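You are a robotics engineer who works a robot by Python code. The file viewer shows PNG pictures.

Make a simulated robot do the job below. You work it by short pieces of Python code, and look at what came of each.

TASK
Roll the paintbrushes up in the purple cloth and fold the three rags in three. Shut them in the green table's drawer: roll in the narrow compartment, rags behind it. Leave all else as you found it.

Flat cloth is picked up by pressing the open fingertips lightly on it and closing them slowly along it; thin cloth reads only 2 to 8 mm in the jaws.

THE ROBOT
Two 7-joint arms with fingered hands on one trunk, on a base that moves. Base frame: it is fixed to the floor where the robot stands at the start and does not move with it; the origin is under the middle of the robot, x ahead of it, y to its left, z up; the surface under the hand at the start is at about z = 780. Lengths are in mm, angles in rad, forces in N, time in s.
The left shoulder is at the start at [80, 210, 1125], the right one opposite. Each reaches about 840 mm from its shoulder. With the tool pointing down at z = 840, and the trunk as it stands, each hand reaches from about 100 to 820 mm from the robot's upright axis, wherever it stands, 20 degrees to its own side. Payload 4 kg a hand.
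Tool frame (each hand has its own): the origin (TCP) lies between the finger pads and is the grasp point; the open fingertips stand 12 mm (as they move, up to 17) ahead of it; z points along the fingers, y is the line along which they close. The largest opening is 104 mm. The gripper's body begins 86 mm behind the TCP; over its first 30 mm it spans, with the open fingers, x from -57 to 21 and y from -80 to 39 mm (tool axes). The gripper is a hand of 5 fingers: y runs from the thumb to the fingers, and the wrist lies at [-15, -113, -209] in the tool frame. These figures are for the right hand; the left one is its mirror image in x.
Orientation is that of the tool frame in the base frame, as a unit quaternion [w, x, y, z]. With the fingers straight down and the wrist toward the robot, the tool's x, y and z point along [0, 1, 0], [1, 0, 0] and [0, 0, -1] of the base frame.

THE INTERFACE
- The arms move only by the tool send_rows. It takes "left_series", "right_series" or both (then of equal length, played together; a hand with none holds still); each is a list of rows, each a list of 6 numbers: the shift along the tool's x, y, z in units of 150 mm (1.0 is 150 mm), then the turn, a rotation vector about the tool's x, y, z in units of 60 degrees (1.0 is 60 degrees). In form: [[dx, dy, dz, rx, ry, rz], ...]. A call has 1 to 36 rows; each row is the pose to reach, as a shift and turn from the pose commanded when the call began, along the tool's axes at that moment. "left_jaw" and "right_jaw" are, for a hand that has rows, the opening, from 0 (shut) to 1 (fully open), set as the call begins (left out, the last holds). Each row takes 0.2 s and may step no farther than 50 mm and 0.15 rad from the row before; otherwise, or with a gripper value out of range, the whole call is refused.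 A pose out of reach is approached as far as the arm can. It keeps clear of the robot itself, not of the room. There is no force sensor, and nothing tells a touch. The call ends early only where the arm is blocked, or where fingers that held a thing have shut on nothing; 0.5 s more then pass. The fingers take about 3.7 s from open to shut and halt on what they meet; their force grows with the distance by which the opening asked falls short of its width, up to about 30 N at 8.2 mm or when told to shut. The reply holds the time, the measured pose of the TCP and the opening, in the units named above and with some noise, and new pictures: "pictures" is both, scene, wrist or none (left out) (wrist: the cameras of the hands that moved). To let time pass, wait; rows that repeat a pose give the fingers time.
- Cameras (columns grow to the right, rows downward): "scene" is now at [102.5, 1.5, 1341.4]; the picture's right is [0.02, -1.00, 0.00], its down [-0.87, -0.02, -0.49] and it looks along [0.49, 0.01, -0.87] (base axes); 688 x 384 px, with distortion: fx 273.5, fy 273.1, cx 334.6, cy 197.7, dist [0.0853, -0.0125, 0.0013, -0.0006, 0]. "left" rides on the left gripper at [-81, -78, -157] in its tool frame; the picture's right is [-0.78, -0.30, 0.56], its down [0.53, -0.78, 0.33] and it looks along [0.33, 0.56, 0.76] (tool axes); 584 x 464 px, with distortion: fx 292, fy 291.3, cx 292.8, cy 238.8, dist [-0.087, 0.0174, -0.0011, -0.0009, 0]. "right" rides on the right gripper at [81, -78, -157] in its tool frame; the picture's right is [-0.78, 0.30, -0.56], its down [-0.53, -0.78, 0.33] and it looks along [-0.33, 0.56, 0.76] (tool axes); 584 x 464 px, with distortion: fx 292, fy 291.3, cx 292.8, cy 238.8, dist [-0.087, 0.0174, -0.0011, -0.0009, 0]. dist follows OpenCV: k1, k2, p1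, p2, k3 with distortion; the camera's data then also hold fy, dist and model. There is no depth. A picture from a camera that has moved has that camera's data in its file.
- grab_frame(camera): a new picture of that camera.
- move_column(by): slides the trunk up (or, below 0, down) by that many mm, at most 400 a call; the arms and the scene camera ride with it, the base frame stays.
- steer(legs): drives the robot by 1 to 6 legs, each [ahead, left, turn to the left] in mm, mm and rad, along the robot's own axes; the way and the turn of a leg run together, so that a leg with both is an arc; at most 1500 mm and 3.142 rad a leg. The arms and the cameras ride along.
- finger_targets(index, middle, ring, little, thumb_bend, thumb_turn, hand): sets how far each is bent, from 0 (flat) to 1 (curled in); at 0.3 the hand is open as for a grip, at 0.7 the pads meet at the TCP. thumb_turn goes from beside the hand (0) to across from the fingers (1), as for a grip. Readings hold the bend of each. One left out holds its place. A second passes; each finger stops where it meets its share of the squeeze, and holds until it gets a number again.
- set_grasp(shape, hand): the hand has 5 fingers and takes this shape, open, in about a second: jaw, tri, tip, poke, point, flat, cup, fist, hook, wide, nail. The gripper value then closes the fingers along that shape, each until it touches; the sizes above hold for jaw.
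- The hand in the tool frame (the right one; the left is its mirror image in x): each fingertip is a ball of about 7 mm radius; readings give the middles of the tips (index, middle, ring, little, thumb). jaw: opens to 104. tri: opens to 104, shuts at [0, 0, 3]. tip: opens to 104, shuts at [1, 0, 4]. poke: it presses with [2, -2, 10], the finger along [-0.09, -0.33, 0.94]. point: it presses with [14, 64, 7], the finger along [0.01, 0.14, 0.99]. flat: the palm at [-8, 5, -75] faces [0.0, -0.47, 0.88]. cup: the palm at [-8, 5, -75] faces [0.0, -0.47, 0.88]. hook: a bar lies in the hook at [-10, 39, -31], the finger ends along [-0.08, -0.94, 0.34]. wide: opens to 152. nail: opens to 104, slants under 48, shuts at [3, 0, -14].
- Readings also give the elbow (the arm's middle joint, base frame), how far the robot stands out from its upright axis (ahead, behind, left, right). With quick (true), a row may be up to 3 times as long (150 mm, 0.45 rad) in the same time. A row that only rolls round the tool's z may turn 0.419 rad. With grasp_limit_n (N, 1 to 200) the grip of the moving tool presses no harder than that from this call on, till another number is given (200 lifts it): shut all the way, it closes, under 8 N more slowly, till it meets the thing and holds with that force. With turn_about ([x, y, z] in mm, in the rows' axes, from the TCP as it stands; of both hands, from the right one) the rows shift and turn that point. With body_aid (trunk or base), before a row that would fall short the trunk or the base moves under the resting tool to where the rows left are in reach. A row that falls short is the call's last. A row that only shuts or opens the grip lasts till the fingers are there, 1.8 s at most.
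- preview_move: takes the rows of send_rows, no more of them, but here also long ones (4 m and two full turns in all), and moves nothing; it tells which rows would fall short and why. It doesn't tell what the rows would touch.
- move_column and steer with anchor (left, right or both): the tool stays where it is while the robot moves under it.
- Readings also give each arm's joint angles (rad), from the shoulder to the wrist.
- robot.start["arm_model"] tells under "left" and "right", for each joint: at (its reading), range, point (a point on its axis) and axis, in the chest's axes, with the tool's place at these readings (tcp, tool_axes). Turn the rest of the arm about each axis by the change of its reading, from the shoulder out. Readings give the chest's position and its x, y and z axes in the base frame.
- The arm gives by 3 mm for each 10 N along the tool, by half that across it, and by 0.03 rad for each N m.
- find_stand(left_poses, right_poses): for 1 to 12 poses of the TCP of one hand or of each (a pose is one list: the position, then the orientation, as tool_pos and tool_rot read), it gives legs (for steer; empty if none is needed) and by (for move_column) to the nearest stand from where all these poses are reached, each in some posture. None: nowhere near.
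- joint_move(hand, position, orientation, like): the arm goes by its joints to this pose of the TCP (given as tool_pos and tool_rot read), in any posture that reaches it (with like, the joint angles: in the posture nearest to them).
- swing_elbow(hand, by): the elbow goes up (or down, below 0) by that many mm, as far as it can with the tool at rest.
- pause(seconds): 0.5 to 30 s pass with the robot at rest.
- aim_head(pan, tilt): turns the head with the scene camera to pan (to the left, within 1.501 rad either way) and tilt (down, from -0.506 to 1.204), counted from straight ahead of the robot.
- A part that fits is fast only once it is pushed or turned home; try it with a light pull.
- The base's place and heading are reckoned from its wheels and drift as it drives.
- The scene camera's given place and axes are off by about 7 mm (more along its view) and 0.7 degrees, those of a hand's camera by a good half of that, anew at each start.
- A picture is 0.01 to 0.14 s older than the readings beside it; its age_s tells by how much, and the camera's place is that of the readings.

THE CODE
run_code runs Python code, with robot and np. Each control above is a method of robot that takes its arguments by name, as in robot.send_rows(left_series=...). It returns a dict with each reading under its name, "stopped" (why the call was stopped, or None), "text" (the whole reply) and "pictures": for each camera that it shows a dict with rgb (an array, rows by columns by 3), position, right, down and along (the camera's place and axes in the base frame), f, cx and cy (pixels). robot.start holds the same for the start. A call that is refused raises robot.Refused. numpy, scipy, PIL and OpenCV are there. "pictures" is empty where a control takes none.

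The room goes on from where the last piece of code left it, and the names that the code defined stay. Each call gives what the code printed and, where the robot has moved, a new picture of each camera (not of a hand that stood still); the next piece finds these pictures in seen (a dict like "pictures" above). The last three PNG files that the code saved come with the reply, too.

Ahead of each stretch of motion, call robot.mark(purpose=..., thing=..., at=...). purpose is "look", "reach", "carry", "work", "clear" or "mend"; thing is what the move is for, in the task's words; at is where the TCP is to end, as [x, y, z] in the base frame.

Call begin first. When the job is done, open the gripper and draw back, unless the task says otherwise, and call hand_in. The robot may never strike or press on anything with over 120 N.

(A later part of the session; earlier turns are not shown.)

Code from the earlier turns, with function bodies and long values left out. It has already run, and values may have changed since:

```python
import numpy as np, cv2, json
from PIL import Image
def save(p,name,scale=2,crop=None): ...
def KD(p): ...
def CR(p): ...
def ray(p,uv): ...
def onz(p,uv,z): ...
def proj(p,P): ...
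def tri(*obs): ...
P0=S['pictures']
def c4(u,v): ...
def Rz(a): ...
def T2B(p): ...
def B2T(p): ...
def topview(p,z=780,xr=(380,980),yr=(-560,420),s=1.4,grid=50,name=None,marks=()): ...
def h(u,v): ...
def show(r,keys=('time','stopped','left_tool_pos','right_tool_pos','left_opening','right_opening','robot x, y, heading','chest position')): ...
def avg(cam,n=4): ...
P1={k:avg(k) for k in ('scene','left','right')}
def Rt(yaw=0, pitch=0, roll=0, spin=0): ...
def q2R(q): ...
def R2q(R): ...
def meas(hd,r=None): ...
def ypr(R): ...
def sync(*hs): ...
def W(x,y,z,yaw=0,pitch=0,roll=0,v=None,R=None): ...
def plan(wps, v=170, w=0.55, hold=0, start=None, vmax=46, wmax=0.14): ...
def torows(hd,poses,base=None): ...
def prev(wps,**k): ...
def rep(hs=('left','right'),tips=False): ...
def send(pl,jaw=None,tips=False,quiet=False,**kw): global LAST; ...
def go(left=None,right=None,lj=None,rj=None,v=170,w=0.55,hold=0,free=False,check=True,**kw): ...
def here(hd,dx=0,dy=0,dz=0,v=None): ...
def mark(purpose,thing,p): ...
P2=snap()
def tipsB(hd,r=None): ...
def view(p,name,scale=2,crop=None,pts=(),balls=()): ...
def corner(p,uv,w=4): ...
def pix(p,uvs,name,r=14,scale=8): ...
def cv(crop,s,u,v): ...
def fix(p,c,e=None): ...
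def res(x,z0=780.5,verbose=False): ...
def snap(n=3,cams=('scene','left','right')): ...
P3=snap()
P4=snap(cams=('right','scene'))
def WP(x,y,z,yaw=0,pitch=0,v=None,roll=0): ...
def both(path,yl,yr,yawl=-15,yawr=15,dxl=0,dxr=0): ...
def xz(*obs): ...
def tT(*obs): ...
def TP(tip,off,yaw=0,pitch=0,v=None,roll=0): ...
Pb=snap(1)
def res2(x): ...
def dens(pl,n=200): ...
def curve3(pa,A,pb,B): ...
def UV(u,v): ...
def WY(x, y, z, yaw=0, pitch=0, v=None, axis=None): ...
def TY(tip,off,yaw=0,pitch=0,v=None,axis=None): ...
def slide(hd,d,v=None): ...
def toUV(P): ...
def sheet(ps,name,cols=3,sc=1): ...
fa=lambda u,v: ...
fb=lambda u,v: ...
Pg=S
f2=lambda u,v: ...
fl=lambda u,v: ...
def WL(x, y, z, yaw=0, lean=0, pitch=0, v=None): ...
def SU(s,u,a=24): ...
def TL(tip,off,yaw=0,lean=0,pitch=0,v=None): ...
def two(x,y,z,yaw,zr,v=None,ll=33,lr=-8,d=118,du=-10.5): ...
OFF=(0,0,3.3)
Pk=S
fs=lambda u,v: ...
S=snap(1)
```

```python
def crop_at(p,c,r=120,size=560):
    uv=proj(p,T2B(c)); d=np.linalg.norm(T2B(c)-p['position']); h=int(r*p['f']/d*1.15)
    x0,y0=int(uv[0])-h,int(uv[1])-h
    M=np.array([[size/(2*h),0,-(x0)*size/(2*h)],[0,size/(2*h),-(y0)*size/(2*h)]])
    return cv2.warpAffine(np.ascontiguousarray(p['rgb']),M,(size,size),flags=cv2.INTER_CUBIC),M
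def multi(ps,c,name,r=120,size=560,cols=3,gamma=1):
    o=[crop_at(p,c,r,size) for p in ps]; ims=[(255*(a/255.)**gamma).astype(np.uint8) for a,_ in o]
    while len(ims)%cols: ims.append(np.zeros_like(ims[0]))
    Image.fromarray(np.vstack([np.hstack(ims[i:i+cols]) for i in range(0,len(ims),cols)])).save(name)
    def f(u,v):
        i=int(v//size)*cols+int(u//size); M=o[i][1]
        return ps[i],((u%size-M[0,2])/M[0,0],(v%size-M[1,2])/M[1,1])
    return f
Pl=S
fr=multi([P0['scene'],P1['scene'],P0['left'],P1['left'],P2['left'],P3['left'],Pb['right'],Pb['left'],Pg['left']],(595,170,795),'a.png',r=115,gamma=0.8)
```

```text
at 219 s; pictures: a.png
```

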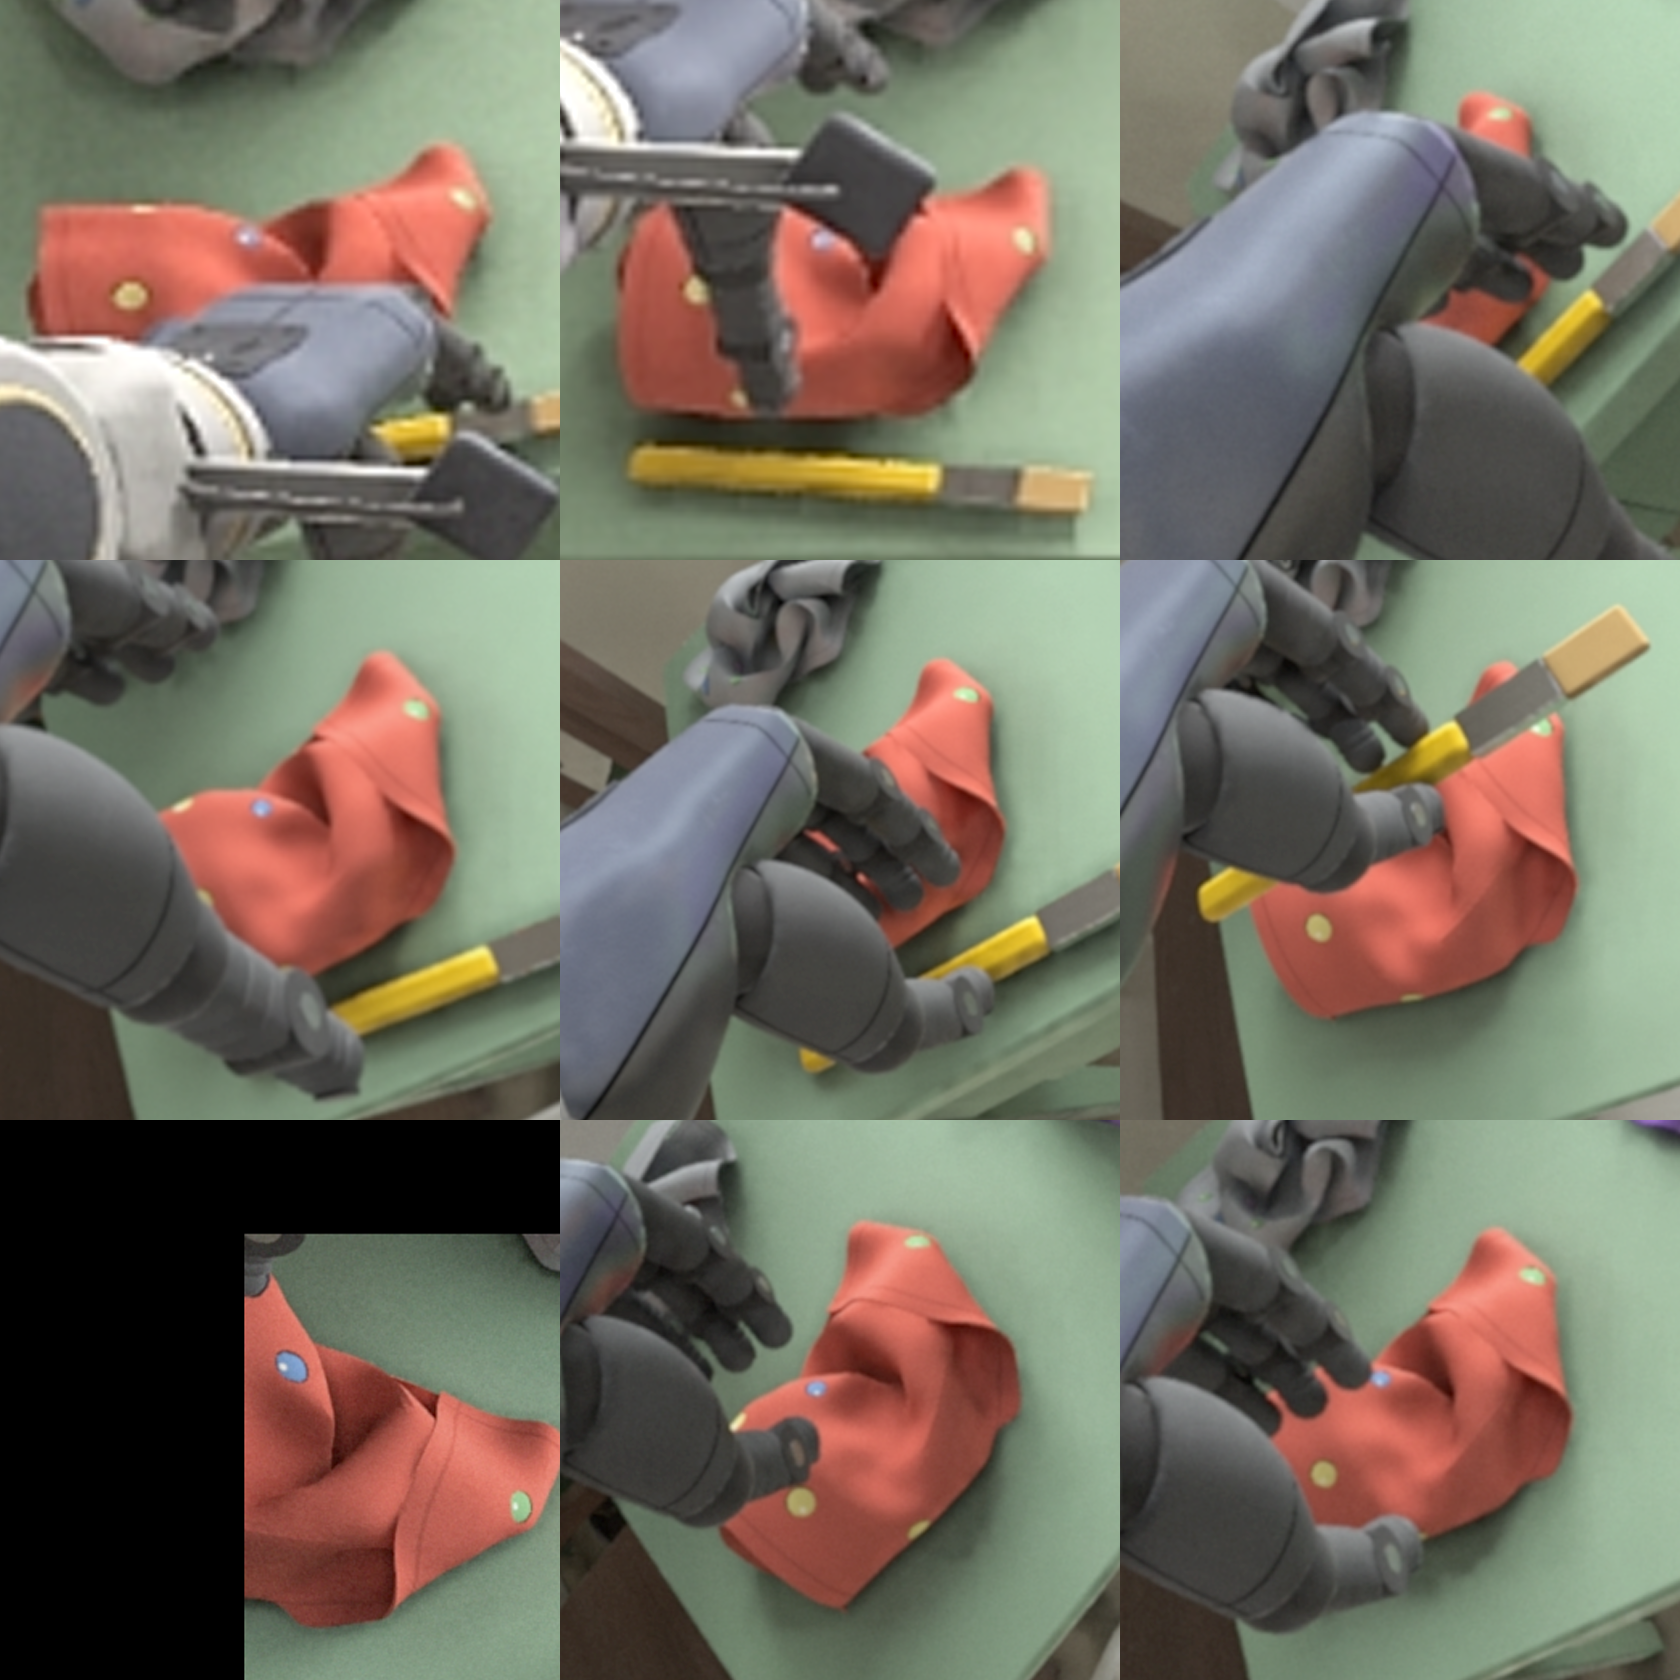

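```python
fo=multi([Pl['scene'],Pl['left'],Pl['right'],P4['right'],Pk['left'],P0['right']],(805,-385,800),'a.png',r=125,size=600,gamma=1.25)
```

```text
at 219 s; pictures: a.png
```

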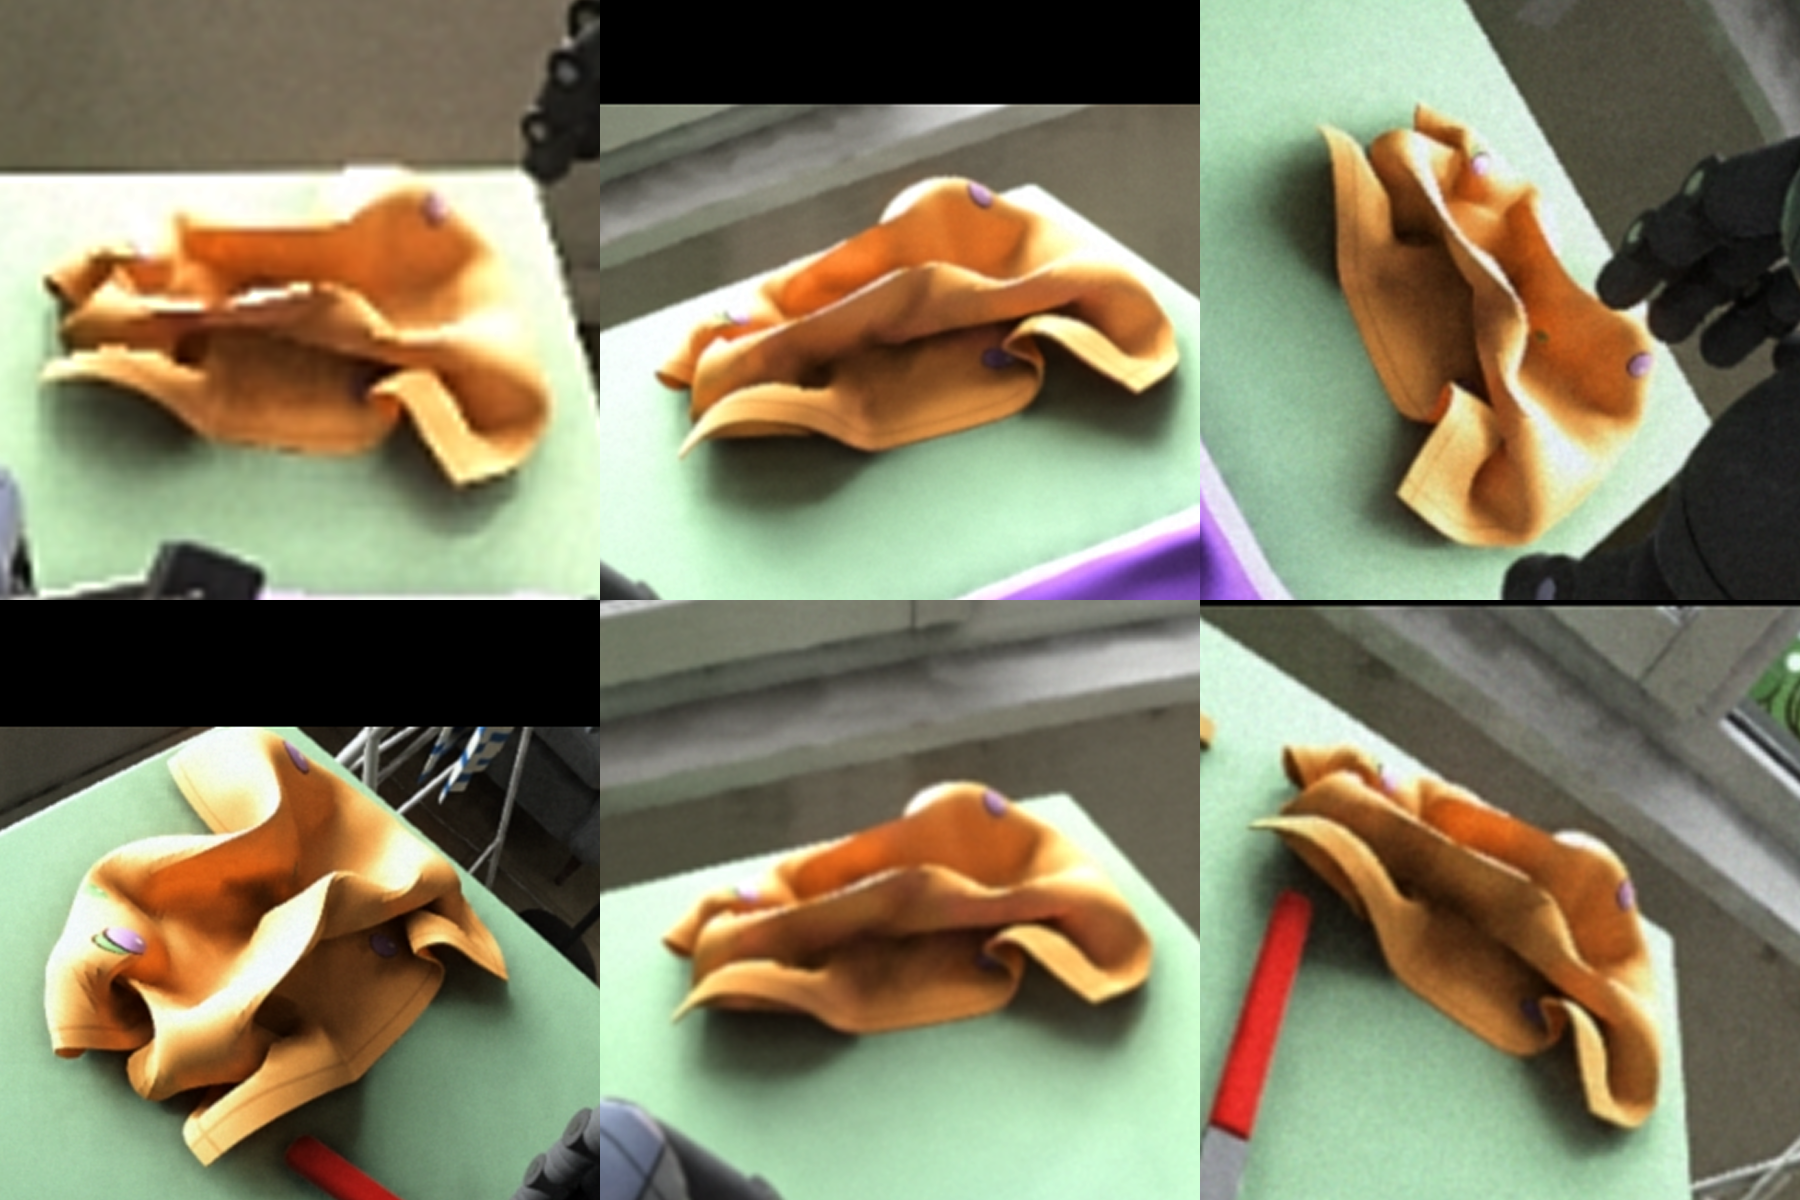

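```python
print('L corner',tT(fo(681,458),fo(1320,125),fo(207,1165),fo(673,1022)))
print('R corner',tT(fo(1138,392),fo(1398,493),fo(507,981),fo(1095,1002),fo(460,487)))
print('hem touch L',tT(fo(870,450),fo(1343,290),fo(355,1080)))
print('hem loop top',tT(fo(1025,320),fo(1450,384)))
print('L side edge pt',tT(fo(715,405),fo(184,1135)))
# curves: near hem (left cam Pl vs P4 right) ; right corner side edge
def cv(A,B): 
    pa=fo(*A[0])[0]; pb=fo(*B[0])[0]
    return [np.round(o,0).tolist() for o in curve3(pa,[fo(*a)[1] for a in A],pb,[fo(*b)[1] for b in B])]
print('hem L',cv([(212,1162),(225,1150),(245,1135),(270,1118),(300,1101),(330,1088)],[(1320,125),(1327,148),(1334,190),(1337,240),(1343,290)]))
print('side R',cv([(1405,502),(1420,517),(1440,532),(1470,541),(1510,545)],[(1138,392),(1160,380),(1176,365),(1178,340),(1165,310)]))
print('hem R',cv([(1402,484),(1412,462),(1425,435),(1440,405)],[(1138,392),(1110,373),(1080,350),(1050,335),(1020,335)]))
a=topview(Pl['right'],797,xr=(700,900),yr=(-510,-250),s=3.5,grid=20)
b=topview(P4['right'],797,xr=(700,900),yr=(-510,-250),s=3.5,grid=20)
Image.fromarray(np.vstack([a,b])).save('a.png')
```

```text
L corner (array([ 769.8, -273.7,  791.9]), [0.7, 2.1, 1.5, 0.1])
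R corner (array([ 714.6, -434.7,  796.6]), [0.9, 1.6, 0.8, 0.8, 1.1])
hem touch L (array([ 747.5, -344.2,  779.3]), [1.6, 1.9, 2.6])
hem loop top (array([ 751.8, -406.8,  813.6]), [1.1, 1.1])
L side edge pt (array([ 780.4, -285.3,  797.1]), [8.9, 8.9])
hem L [[], [], [[763.0, -283.0, 806.0]], [[761.0, -293.0, 807.0]], [[756.0, -304.0, 806.0]], [[751.0, -311.0, 813.0]]]
side R [[[719.0, -440.0, 792.0], [707.0, -436.0, 820.0]], [[722.0, -449.0, 790.0], [715.0, -446.0, 808.0]], [[727.0, -459.0, 787.0], [724.0, -458.0, 794.0]], [[749.0, -476.0, 761.0], [736.0, -470.0, 788.0]], [[755.0, -484.0, 783.0]]]
hem R [[[719.0, -432.0, 797.0]], [[726.0, -426.0, 802.0]], [[734.0, -419.0, 807.0]], [[747.0, -412.0, 808.0]]]
at 219 s; pictures: a.png
```

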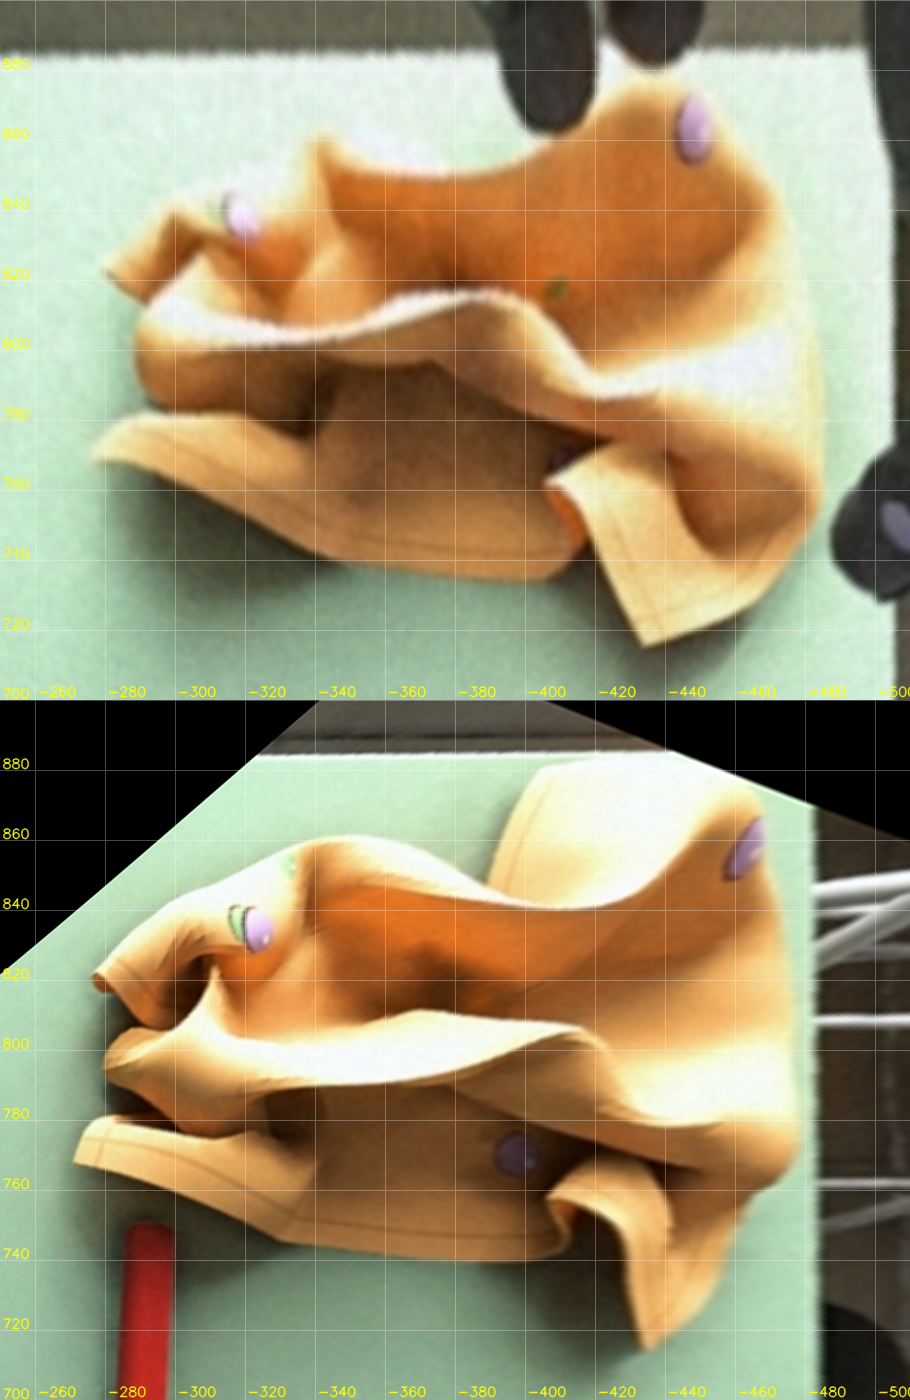

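```python
mark('clear','roll of paintbrushes',(640,-235,860))
go(left=[TL((628,-260.5,790),OFF,0,24)],v=25,quiet=True,rj=None)
go(left=[here('left')],lj=56,hold=2,quiet=True)
LAST=robot.set_grasp(shape='tip',hand='right')
def PM(M,yaw,pitch,v=None,dz=0,back=0):
    # pose whose two fingertips meet at M
    q=TY(np.array(M,float)+[0,0,dz],(0,0,3.5),yaw,pitch,v)
    a=np.radians(yaw); q['p']-=back*np.array([np.cos(a),np.sin(a),0]); return q
ML,MR=(768,-285,798),(727,-438,794)
mark('reach','orange rag',ML)
L=[TL((630,-245,830),OFF,0,20),WL(690,-240,868,-12,8,-8),PM(ML,-30,-25,dz=45,back=8)]
R=[W(705,-440,940,20),WY(712,-440,890,-10,-8),PM(MR,-33,-15,dz=45,back=8)]
print(prev({'left':L+[PM(ML,-30,-25)],'right':R+[PM(MR,-33,-15)]})['text'])
```

```text
every row is in reach
left fingertips at the last pose, as now bent (base frame): [[848.0, -56.0, 812.0], [796.0, -34.0, 843.0], [793.0, -17.0, 849.0], [792.0, -5.0, 854.0], [786.0, -41.0, 783.0]]
right fingertips at the last pose, as now bent (base frame): [[877.0, -222.0, 812.0], [805.0, -210.0, 842.0], [796.0, -224.0, 847.0], [790.0, -235.0, 855.0], [769.0, -190.0, 782.0]]
at 224 s; pictures: scene, right, left
```

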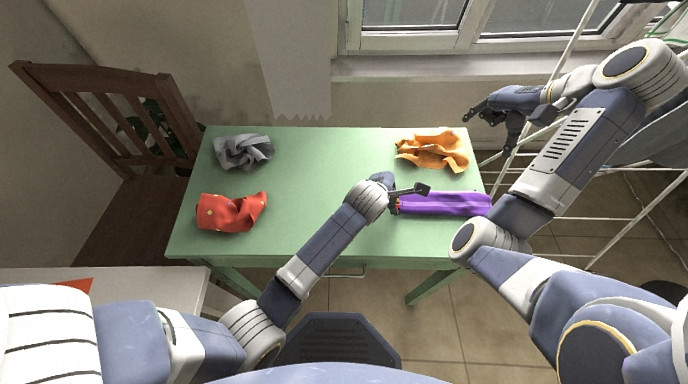

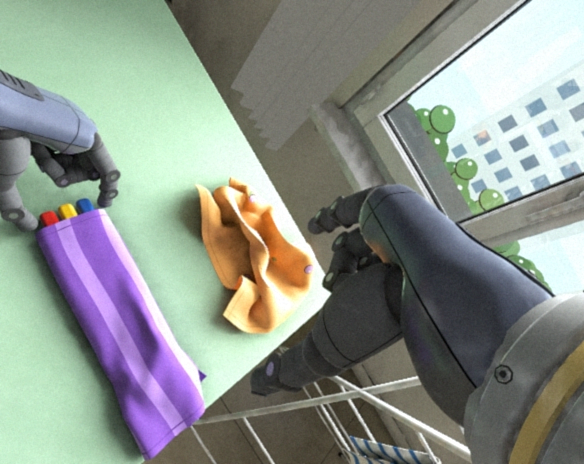

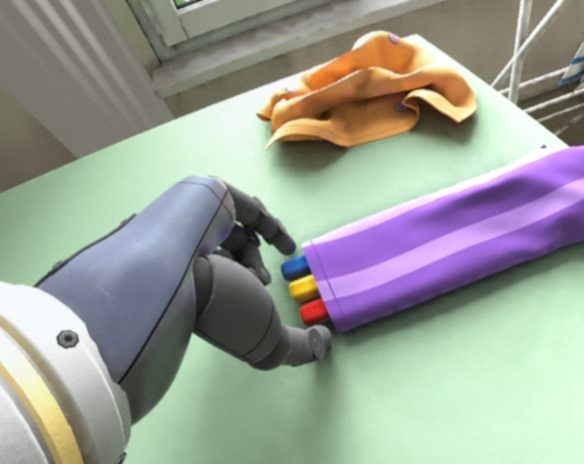

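```python
go(left=L[:1],right=R[:1],rj=26,quiet=True)
go(left=L[1:],right=R[1:],lj=22,rj=26,v=120,w=0.45,tips=True)
S=snap(1); Pm=S
fo=multi([S['left'],S['right']],(745,-360,795),'a.png',r=120,size=850,cols=2,gamma=1.2)
```

```text
t=230.2 
  left pos [ 760.6 -280.5  845.9] ypr [-29.7 -24.8  -0.5] err [ 0.8 -0.3 -0.3] open 20.5 q [-0.74, 0.58, 0.13, 1.02, -0.25, -0.52, 0.21] elbow [357.   3. 963.]
    tips [[-1.4, 17.7, 3.5], [8.4, -3.9, -47.0], [24.6, -7.4, -55.6], [36.4, -7.5, -62.4], [-0.5, -19.0, 2.8]] bend [0.61, 0.93, 0.95, 0.96, 0.62, 1.0]
  right pos [ 719.9 -432.9  843.3] ypr [-33.4 -15.5   0.2] err [0.4 0.3 0.9] open 25.8 q [-0.16, 0.19, 0.33, 1.62, -0.45, -0.96, 0.49] elbow [ 288. -303.  927.]
    tips [[-0.2, 20.5, 3.4], [-8.5, -3.8, -48.9], [-25.3, -7.7, -55.0], [-36.9, -7.8, -61.7], [0.4, -20.6, 2.5]] bend [0.6, 0.93, 0.95, 0.96, 0.6, 1.0]
at 230 s; pictures: scene, right, left, a.png
```

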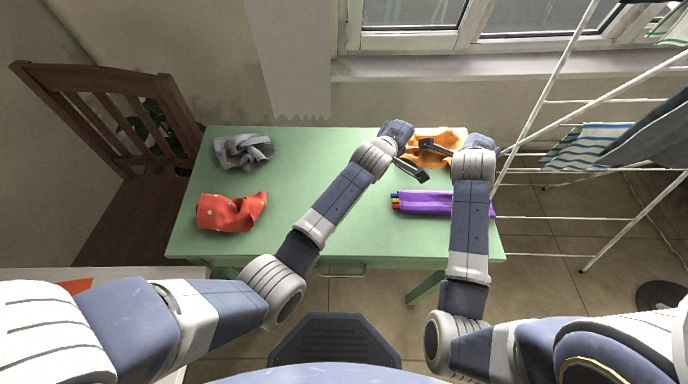

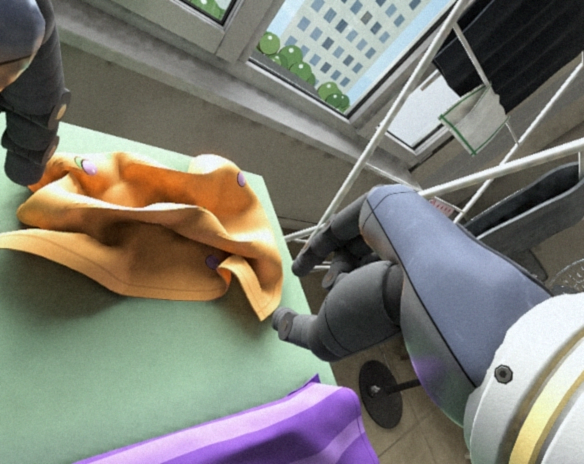

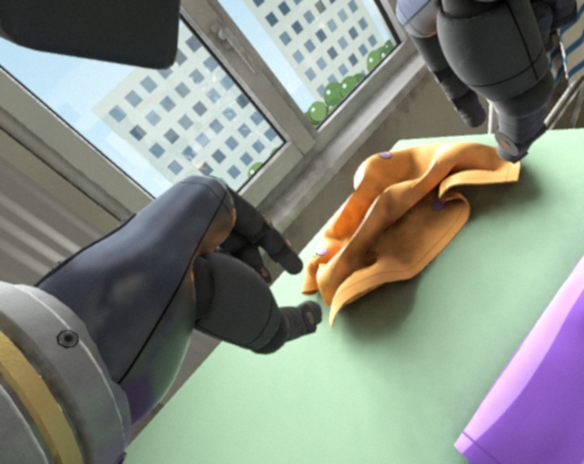

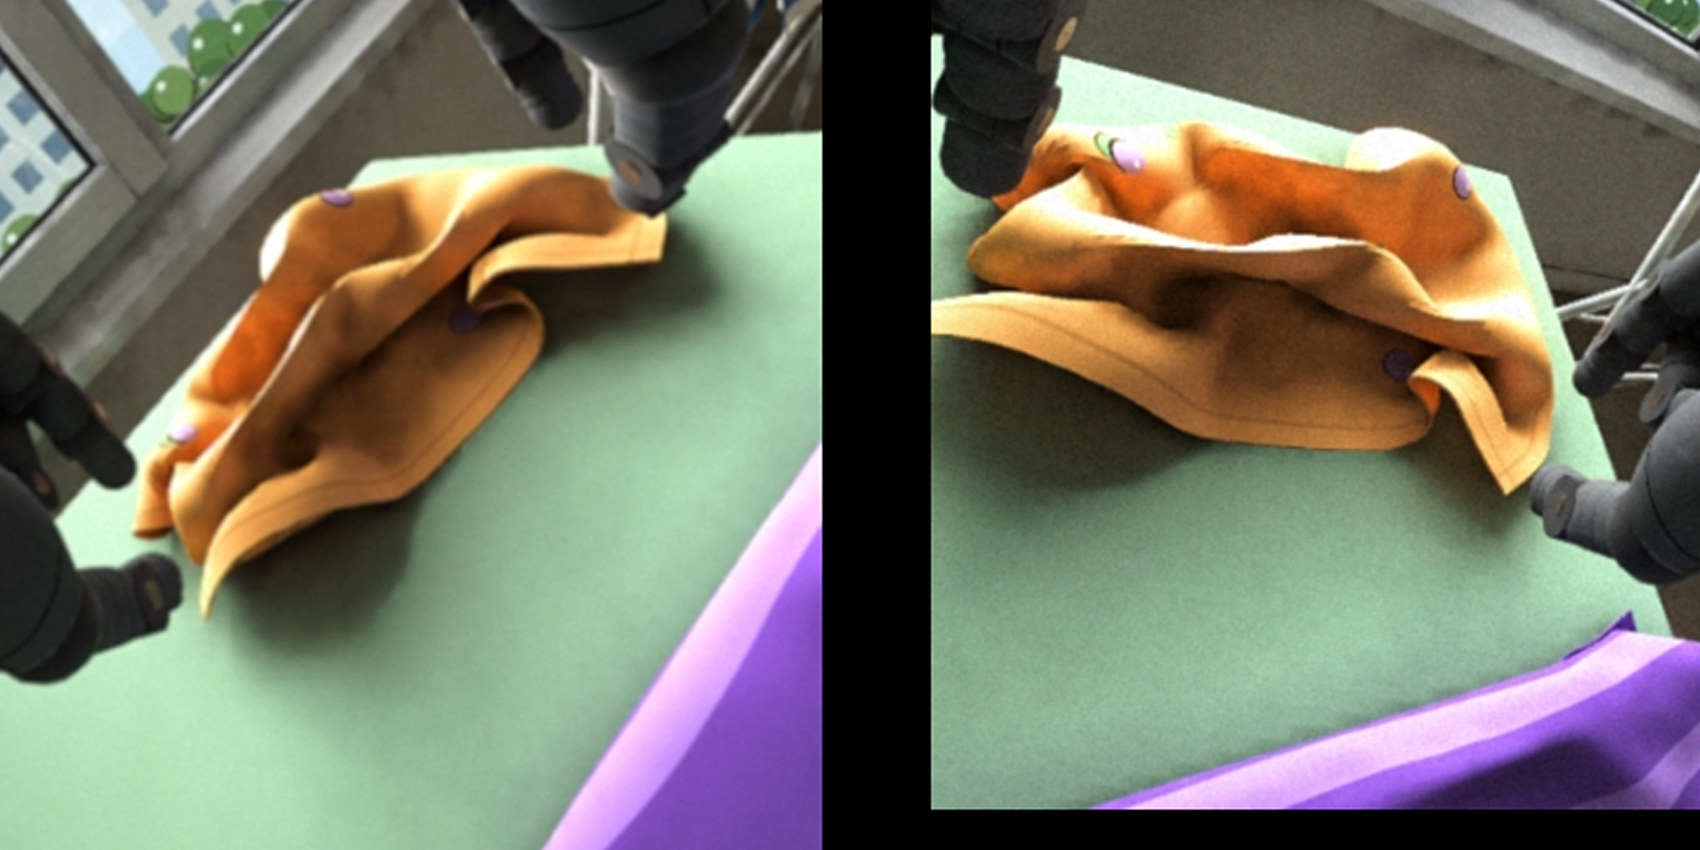

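```python
print('R',tT(fo(661,262),fo(1508,494)))
print('L pred',proj(S['left'],T2B((769.8,-273.7,791.9))),fo(205,618)[1])
print('L hem',[np.round(o).tolist() for o in curve3(S['left'],[fo(212,595)[1],fo(225,570)[1],fo(250,550)[1],fo(290,532)[1]],P4['right'],[(123,238.5),(135,229),(150,219),(175,205),(203,192)])])
go(left=[PM(ML,-30,-25,back=7,dz=3),PM(ML,-30,-25,v=30)],right=[PM(MR,-33,-15,back=7,dz=2),PM(MR,-33,-15,v=30)],v=70,quiet=True)
go(left=[here('left')],right=[here('right')],lj=0,rj=0,hold=4,grasp_limit_n=15,tips=True)
S=snap(1,('left','right'))
a=view(S['left'],'a.png',4,crop=(220,170,420,370)); b=view(S['right'],'b.png',4,crop=(170,170,370,370))
```

```text
R (array([ 718.2, -441.1,  788.3]), [0.9, 0.9])
L pred [331.  325.8] (np.float64(330.9294117647059), np.float64(327.0164705882353))
L hem [[[765.0, -280.0, 800.0]], [[761.0, -288.0, 806.0]], [[757.0, -297.0, 807.0]], [[754.0, -309.0, 803.0]]]
t=234.6 
  left pos [ 766.6 -284.6  800.8] ypr [-29.6 -24.7  -0.4] err [-0.1 -0.3 -0.4] open 0.0 q [-0.74, 0.61, 0.16, 0.83, -0.33, -0.36, 0.27] elbow [362.  -3. 967.]
    tips [[-3.0, 1.9, 4.3], [8.6, -2.8, -58.0], [25.1, -4.5, -65.8], [37.3, -6.4, -70.2], [0.8, -4.9, 4.5]] bend [0.7, 1.0, 1.0, 1.0, 0.7, 1.0]
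  right pos [ 726.9 -437.6  798. ] ypr [-33.2 -15.5   0.2] err [ 0.7 -0.   0.6] open 0.0 q [-0.15, 0.18, 0.33, 1.48, -0.49, -0.82, 0.56] elbow [ 286. -304.  927.]
    tips [[1.2, 3.7, 4.1], [-9.1, -3.0, -58.1], [-25.1, -6.1, -64.5], [-36.6, -5.7, -70.2], [-1.7, -6.0, 3.2]] bend [0.7, 1.0, 1.0, 1.0, 0.7, 1.0]
at 235 s; pictures: scene, right, left, a.png, b.png
```

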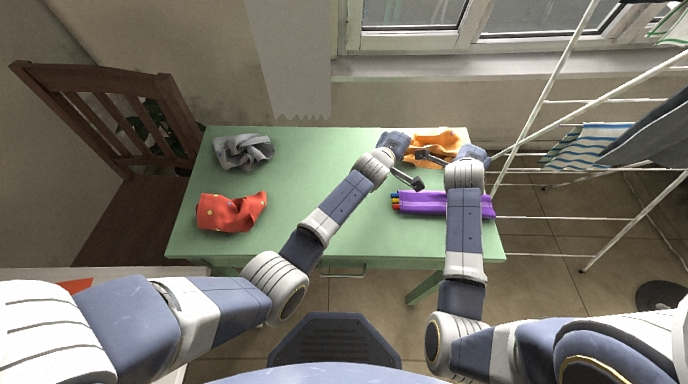

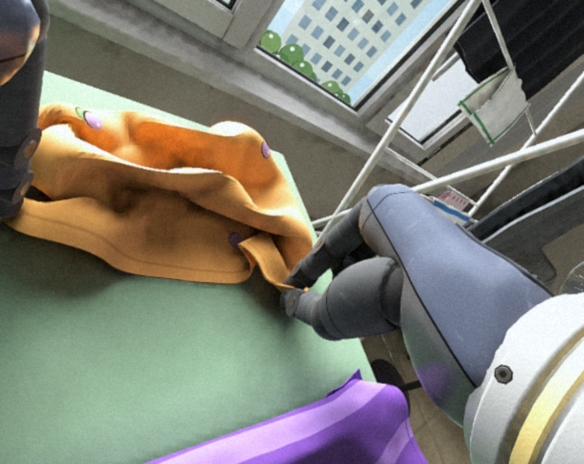

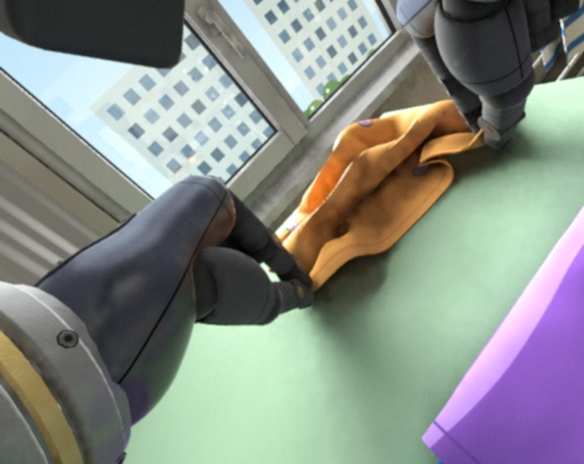

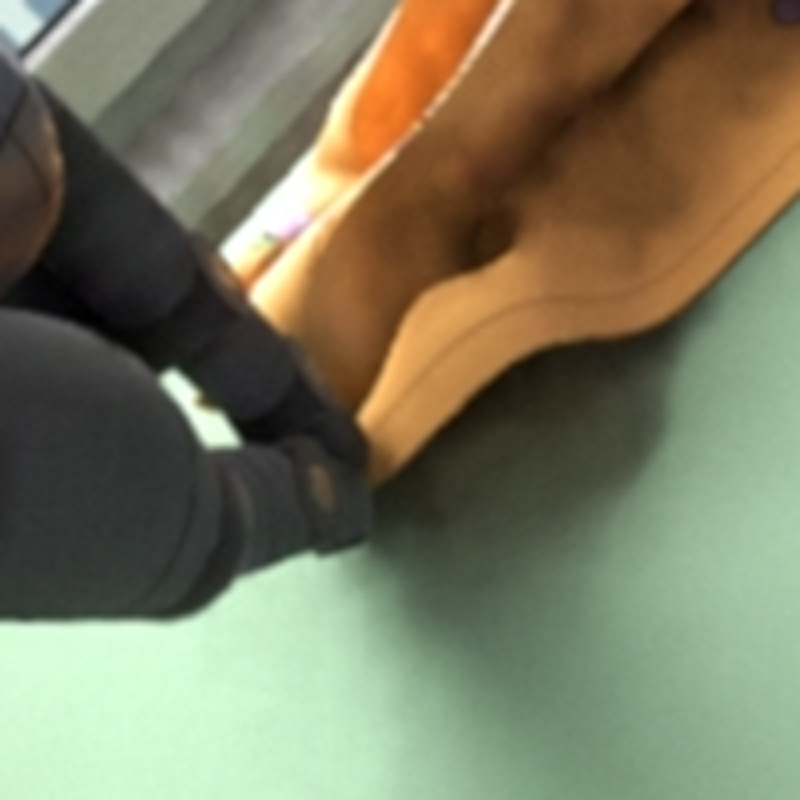

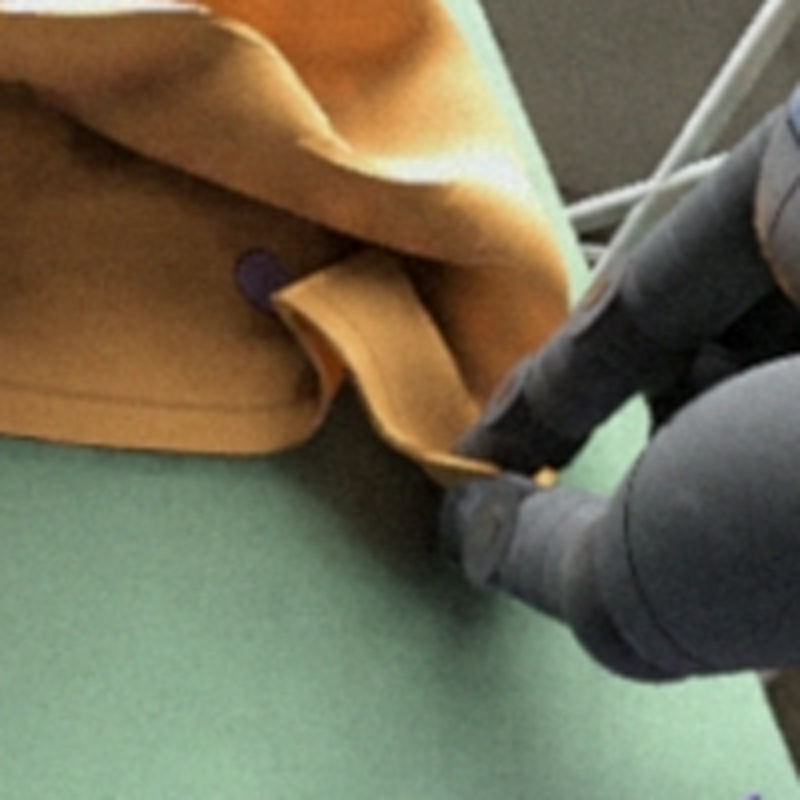

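```python
mark('work','orange rag',(640,-30,1080))
L=[PM((762,-276,830),-27,-25),PM((745,-250,885),-18,-28)]
R=[PM((728,-437,828),-25,-18),PM((735,-435,885),0,-28)]
go(left=L,right=R,v=90,w=0.45)
S=snap(1,('left','right'))
view(S['left'],'a.png',2); view(S['right'],'b.png',2)
```

```text
t=236.7 
  left pos [ 744.1 -250.   887.8] ypr [-17.7 -27.7  -0.2] err [ 0.7 -0.5 -0.3] open 0.0 q [-0.92, 0.5, 0.29, 1.25, -0.62, -0.69, 0.53] elbow [323.  -1. 952.]
  right pos [ 733.8 -434.9  889.5] ypr [ -0.1 -28.5  -0.3] err [0.5 0.1 1.4] open 0.0 q [0.14, 0.16, 0.34, 1.68, 0.55, -0.83, -0.65] elbow [ 281. -314.  925.]
at 237 s; pictures: scene, right, left, a.png, b.png
```

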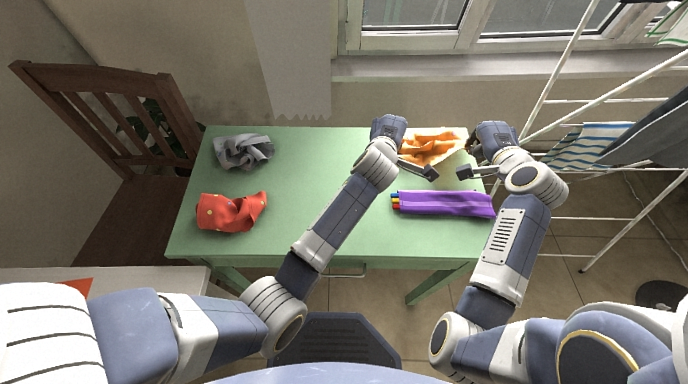

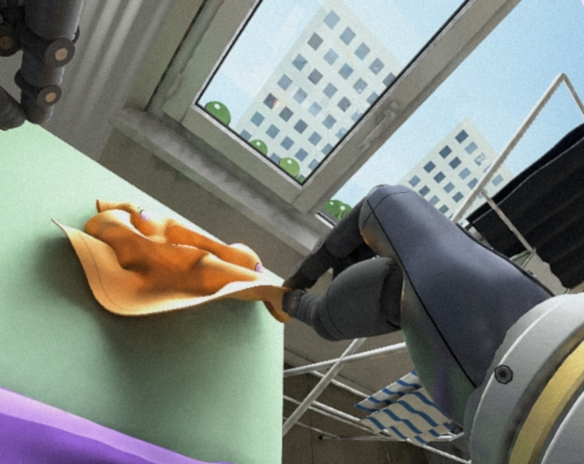

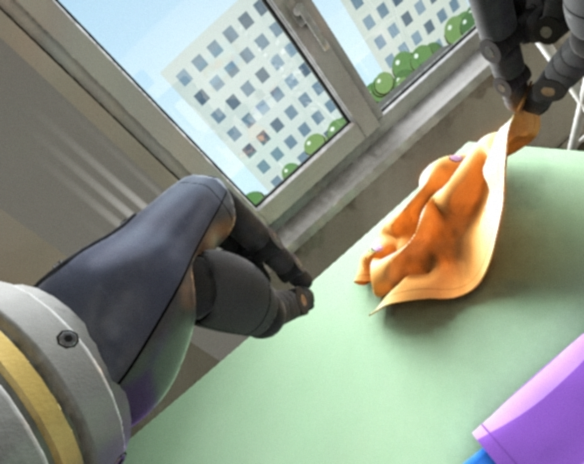

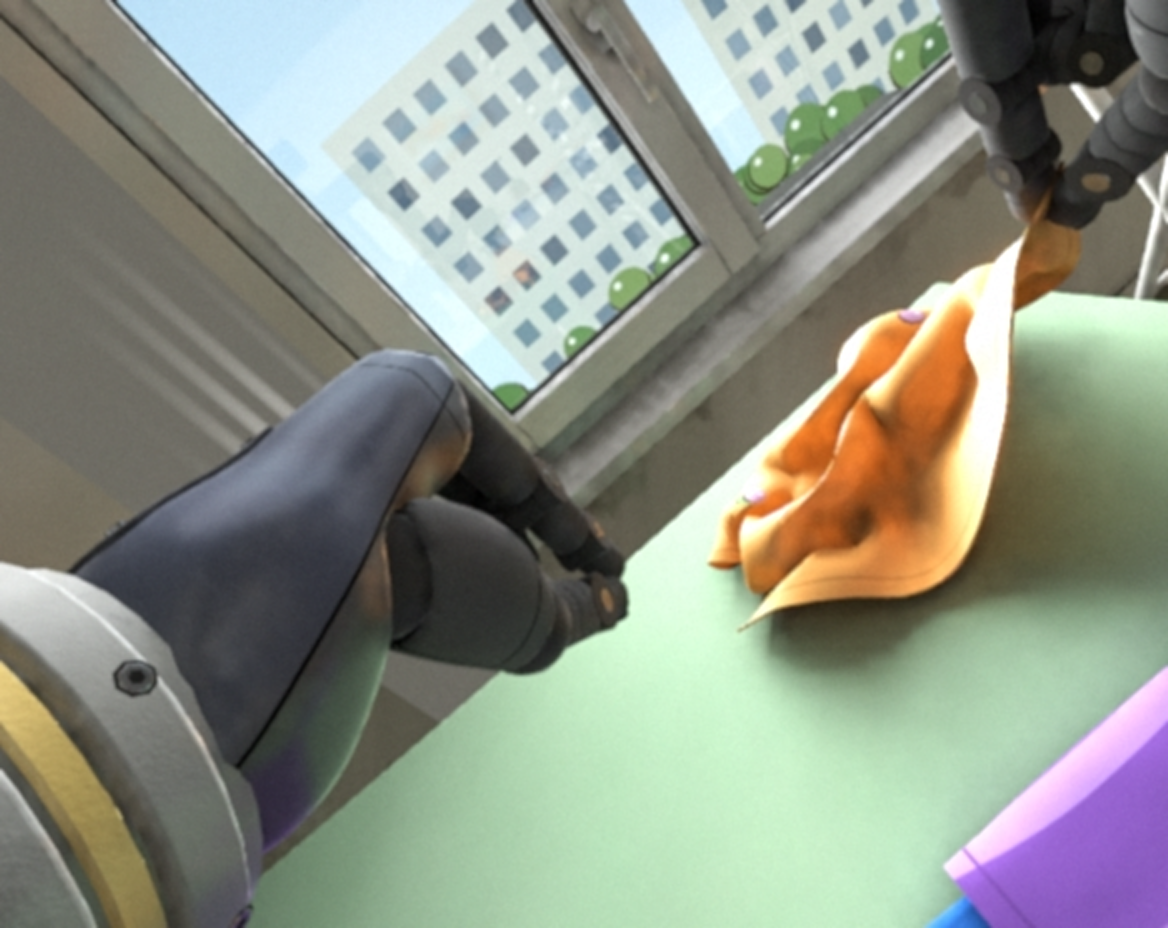

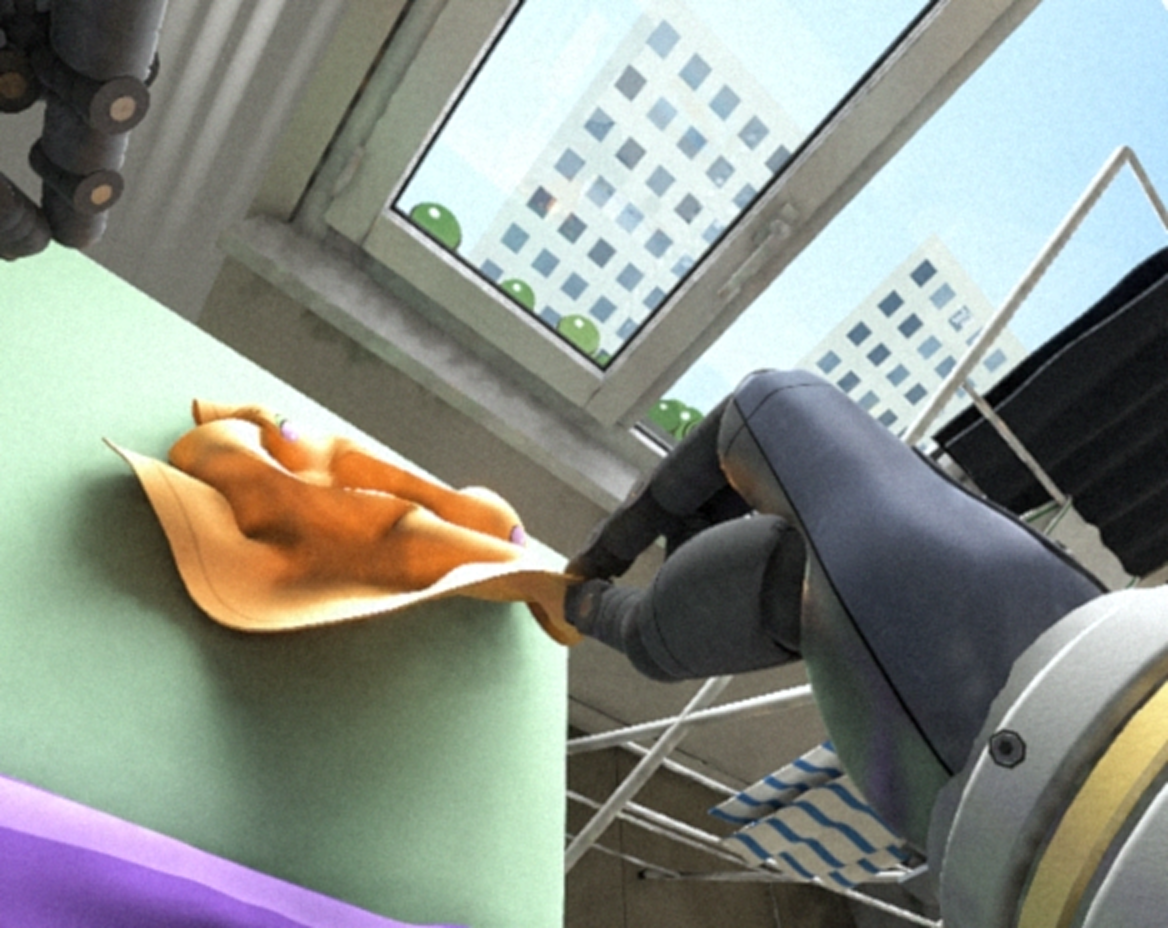

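```python
Pn=S
fo=multi([S['left'],S['right']],(768,-295,797),'a.png',r=45,size=800,cols=2,gamma=1.2)
print(tT((S['left'],f2(737,631)),(S['right'],f2(104,438))))
```

```text
(array([ 779.1, -267.4,  792.8]), [0.5, 0.5])
at 237 s; pictures: a.png
```

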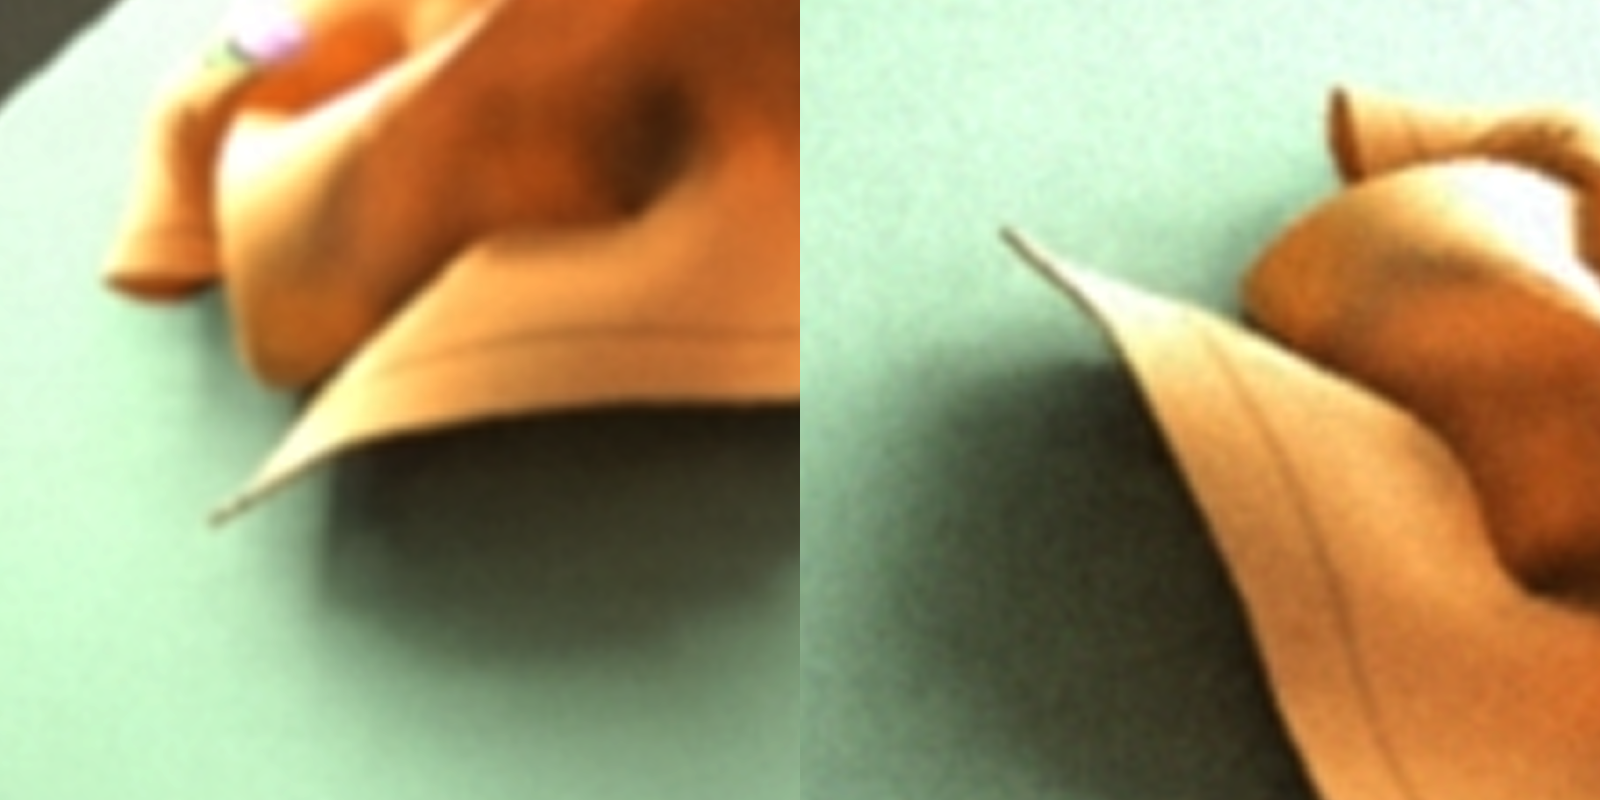

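```python
S['scene']=snap(1,('scene',))['scene']
fo=multi([S['left'],S['right'],S['scene']],(768,-295,797),'a.png',r=60,size=600,cols=3,gamma=1.2)
for k,(a,b) in dict(k1=((345,445),(1108,325)),).items(): pass
fo2=multi([S['left'],S['right']],(768,-295,797),'b.png',r=45,size=800,cols=2,gamma=1.2)
print('kink',tT(fo2(335,450),fo2(1105,325)))
print('stitch end',tT(fo2(372,378),fo2(1205,335)))
print('back',tT(fo2(478,243),fo2(1420,420)))
print('fold behind',tT(fo2(265,383),fo2(1243,300)))
print([np.round(o).tolist() for o in curve3(S['left'],[fo2(*q)[1] for q in [(300,472),(345,447),(400,433),(480,418),(560,407)]],S['right'],[fo2(*q)[1] for q in [(1003,235),(1060,282),(1108,328),(1150,410),(1200,520),(1260,680),(1310,795)]])])
```

```text
kink (array([ 764. , -285. ,  803.6]), [0.4, 0.4])
stitch end (array([ 764.3, -293.7,  808.6]), [0.7, 0.7])
back (array([ 770.9, -314.3,  806.7]), [0.6, 0.6])
fold behind (array([ 801. , -285.3,  781.5]), [0.9, 0.9])
[[[777.0, -280.0, 790.0]], [[766.0, -286.0, 800.0]], [[761.0, -292.0, 801.0]], [[754.0, -299.0, 802.0]], [[748.0, -307.0, 801.0]]]
at 237 s; pictures: a.png, b.png
```

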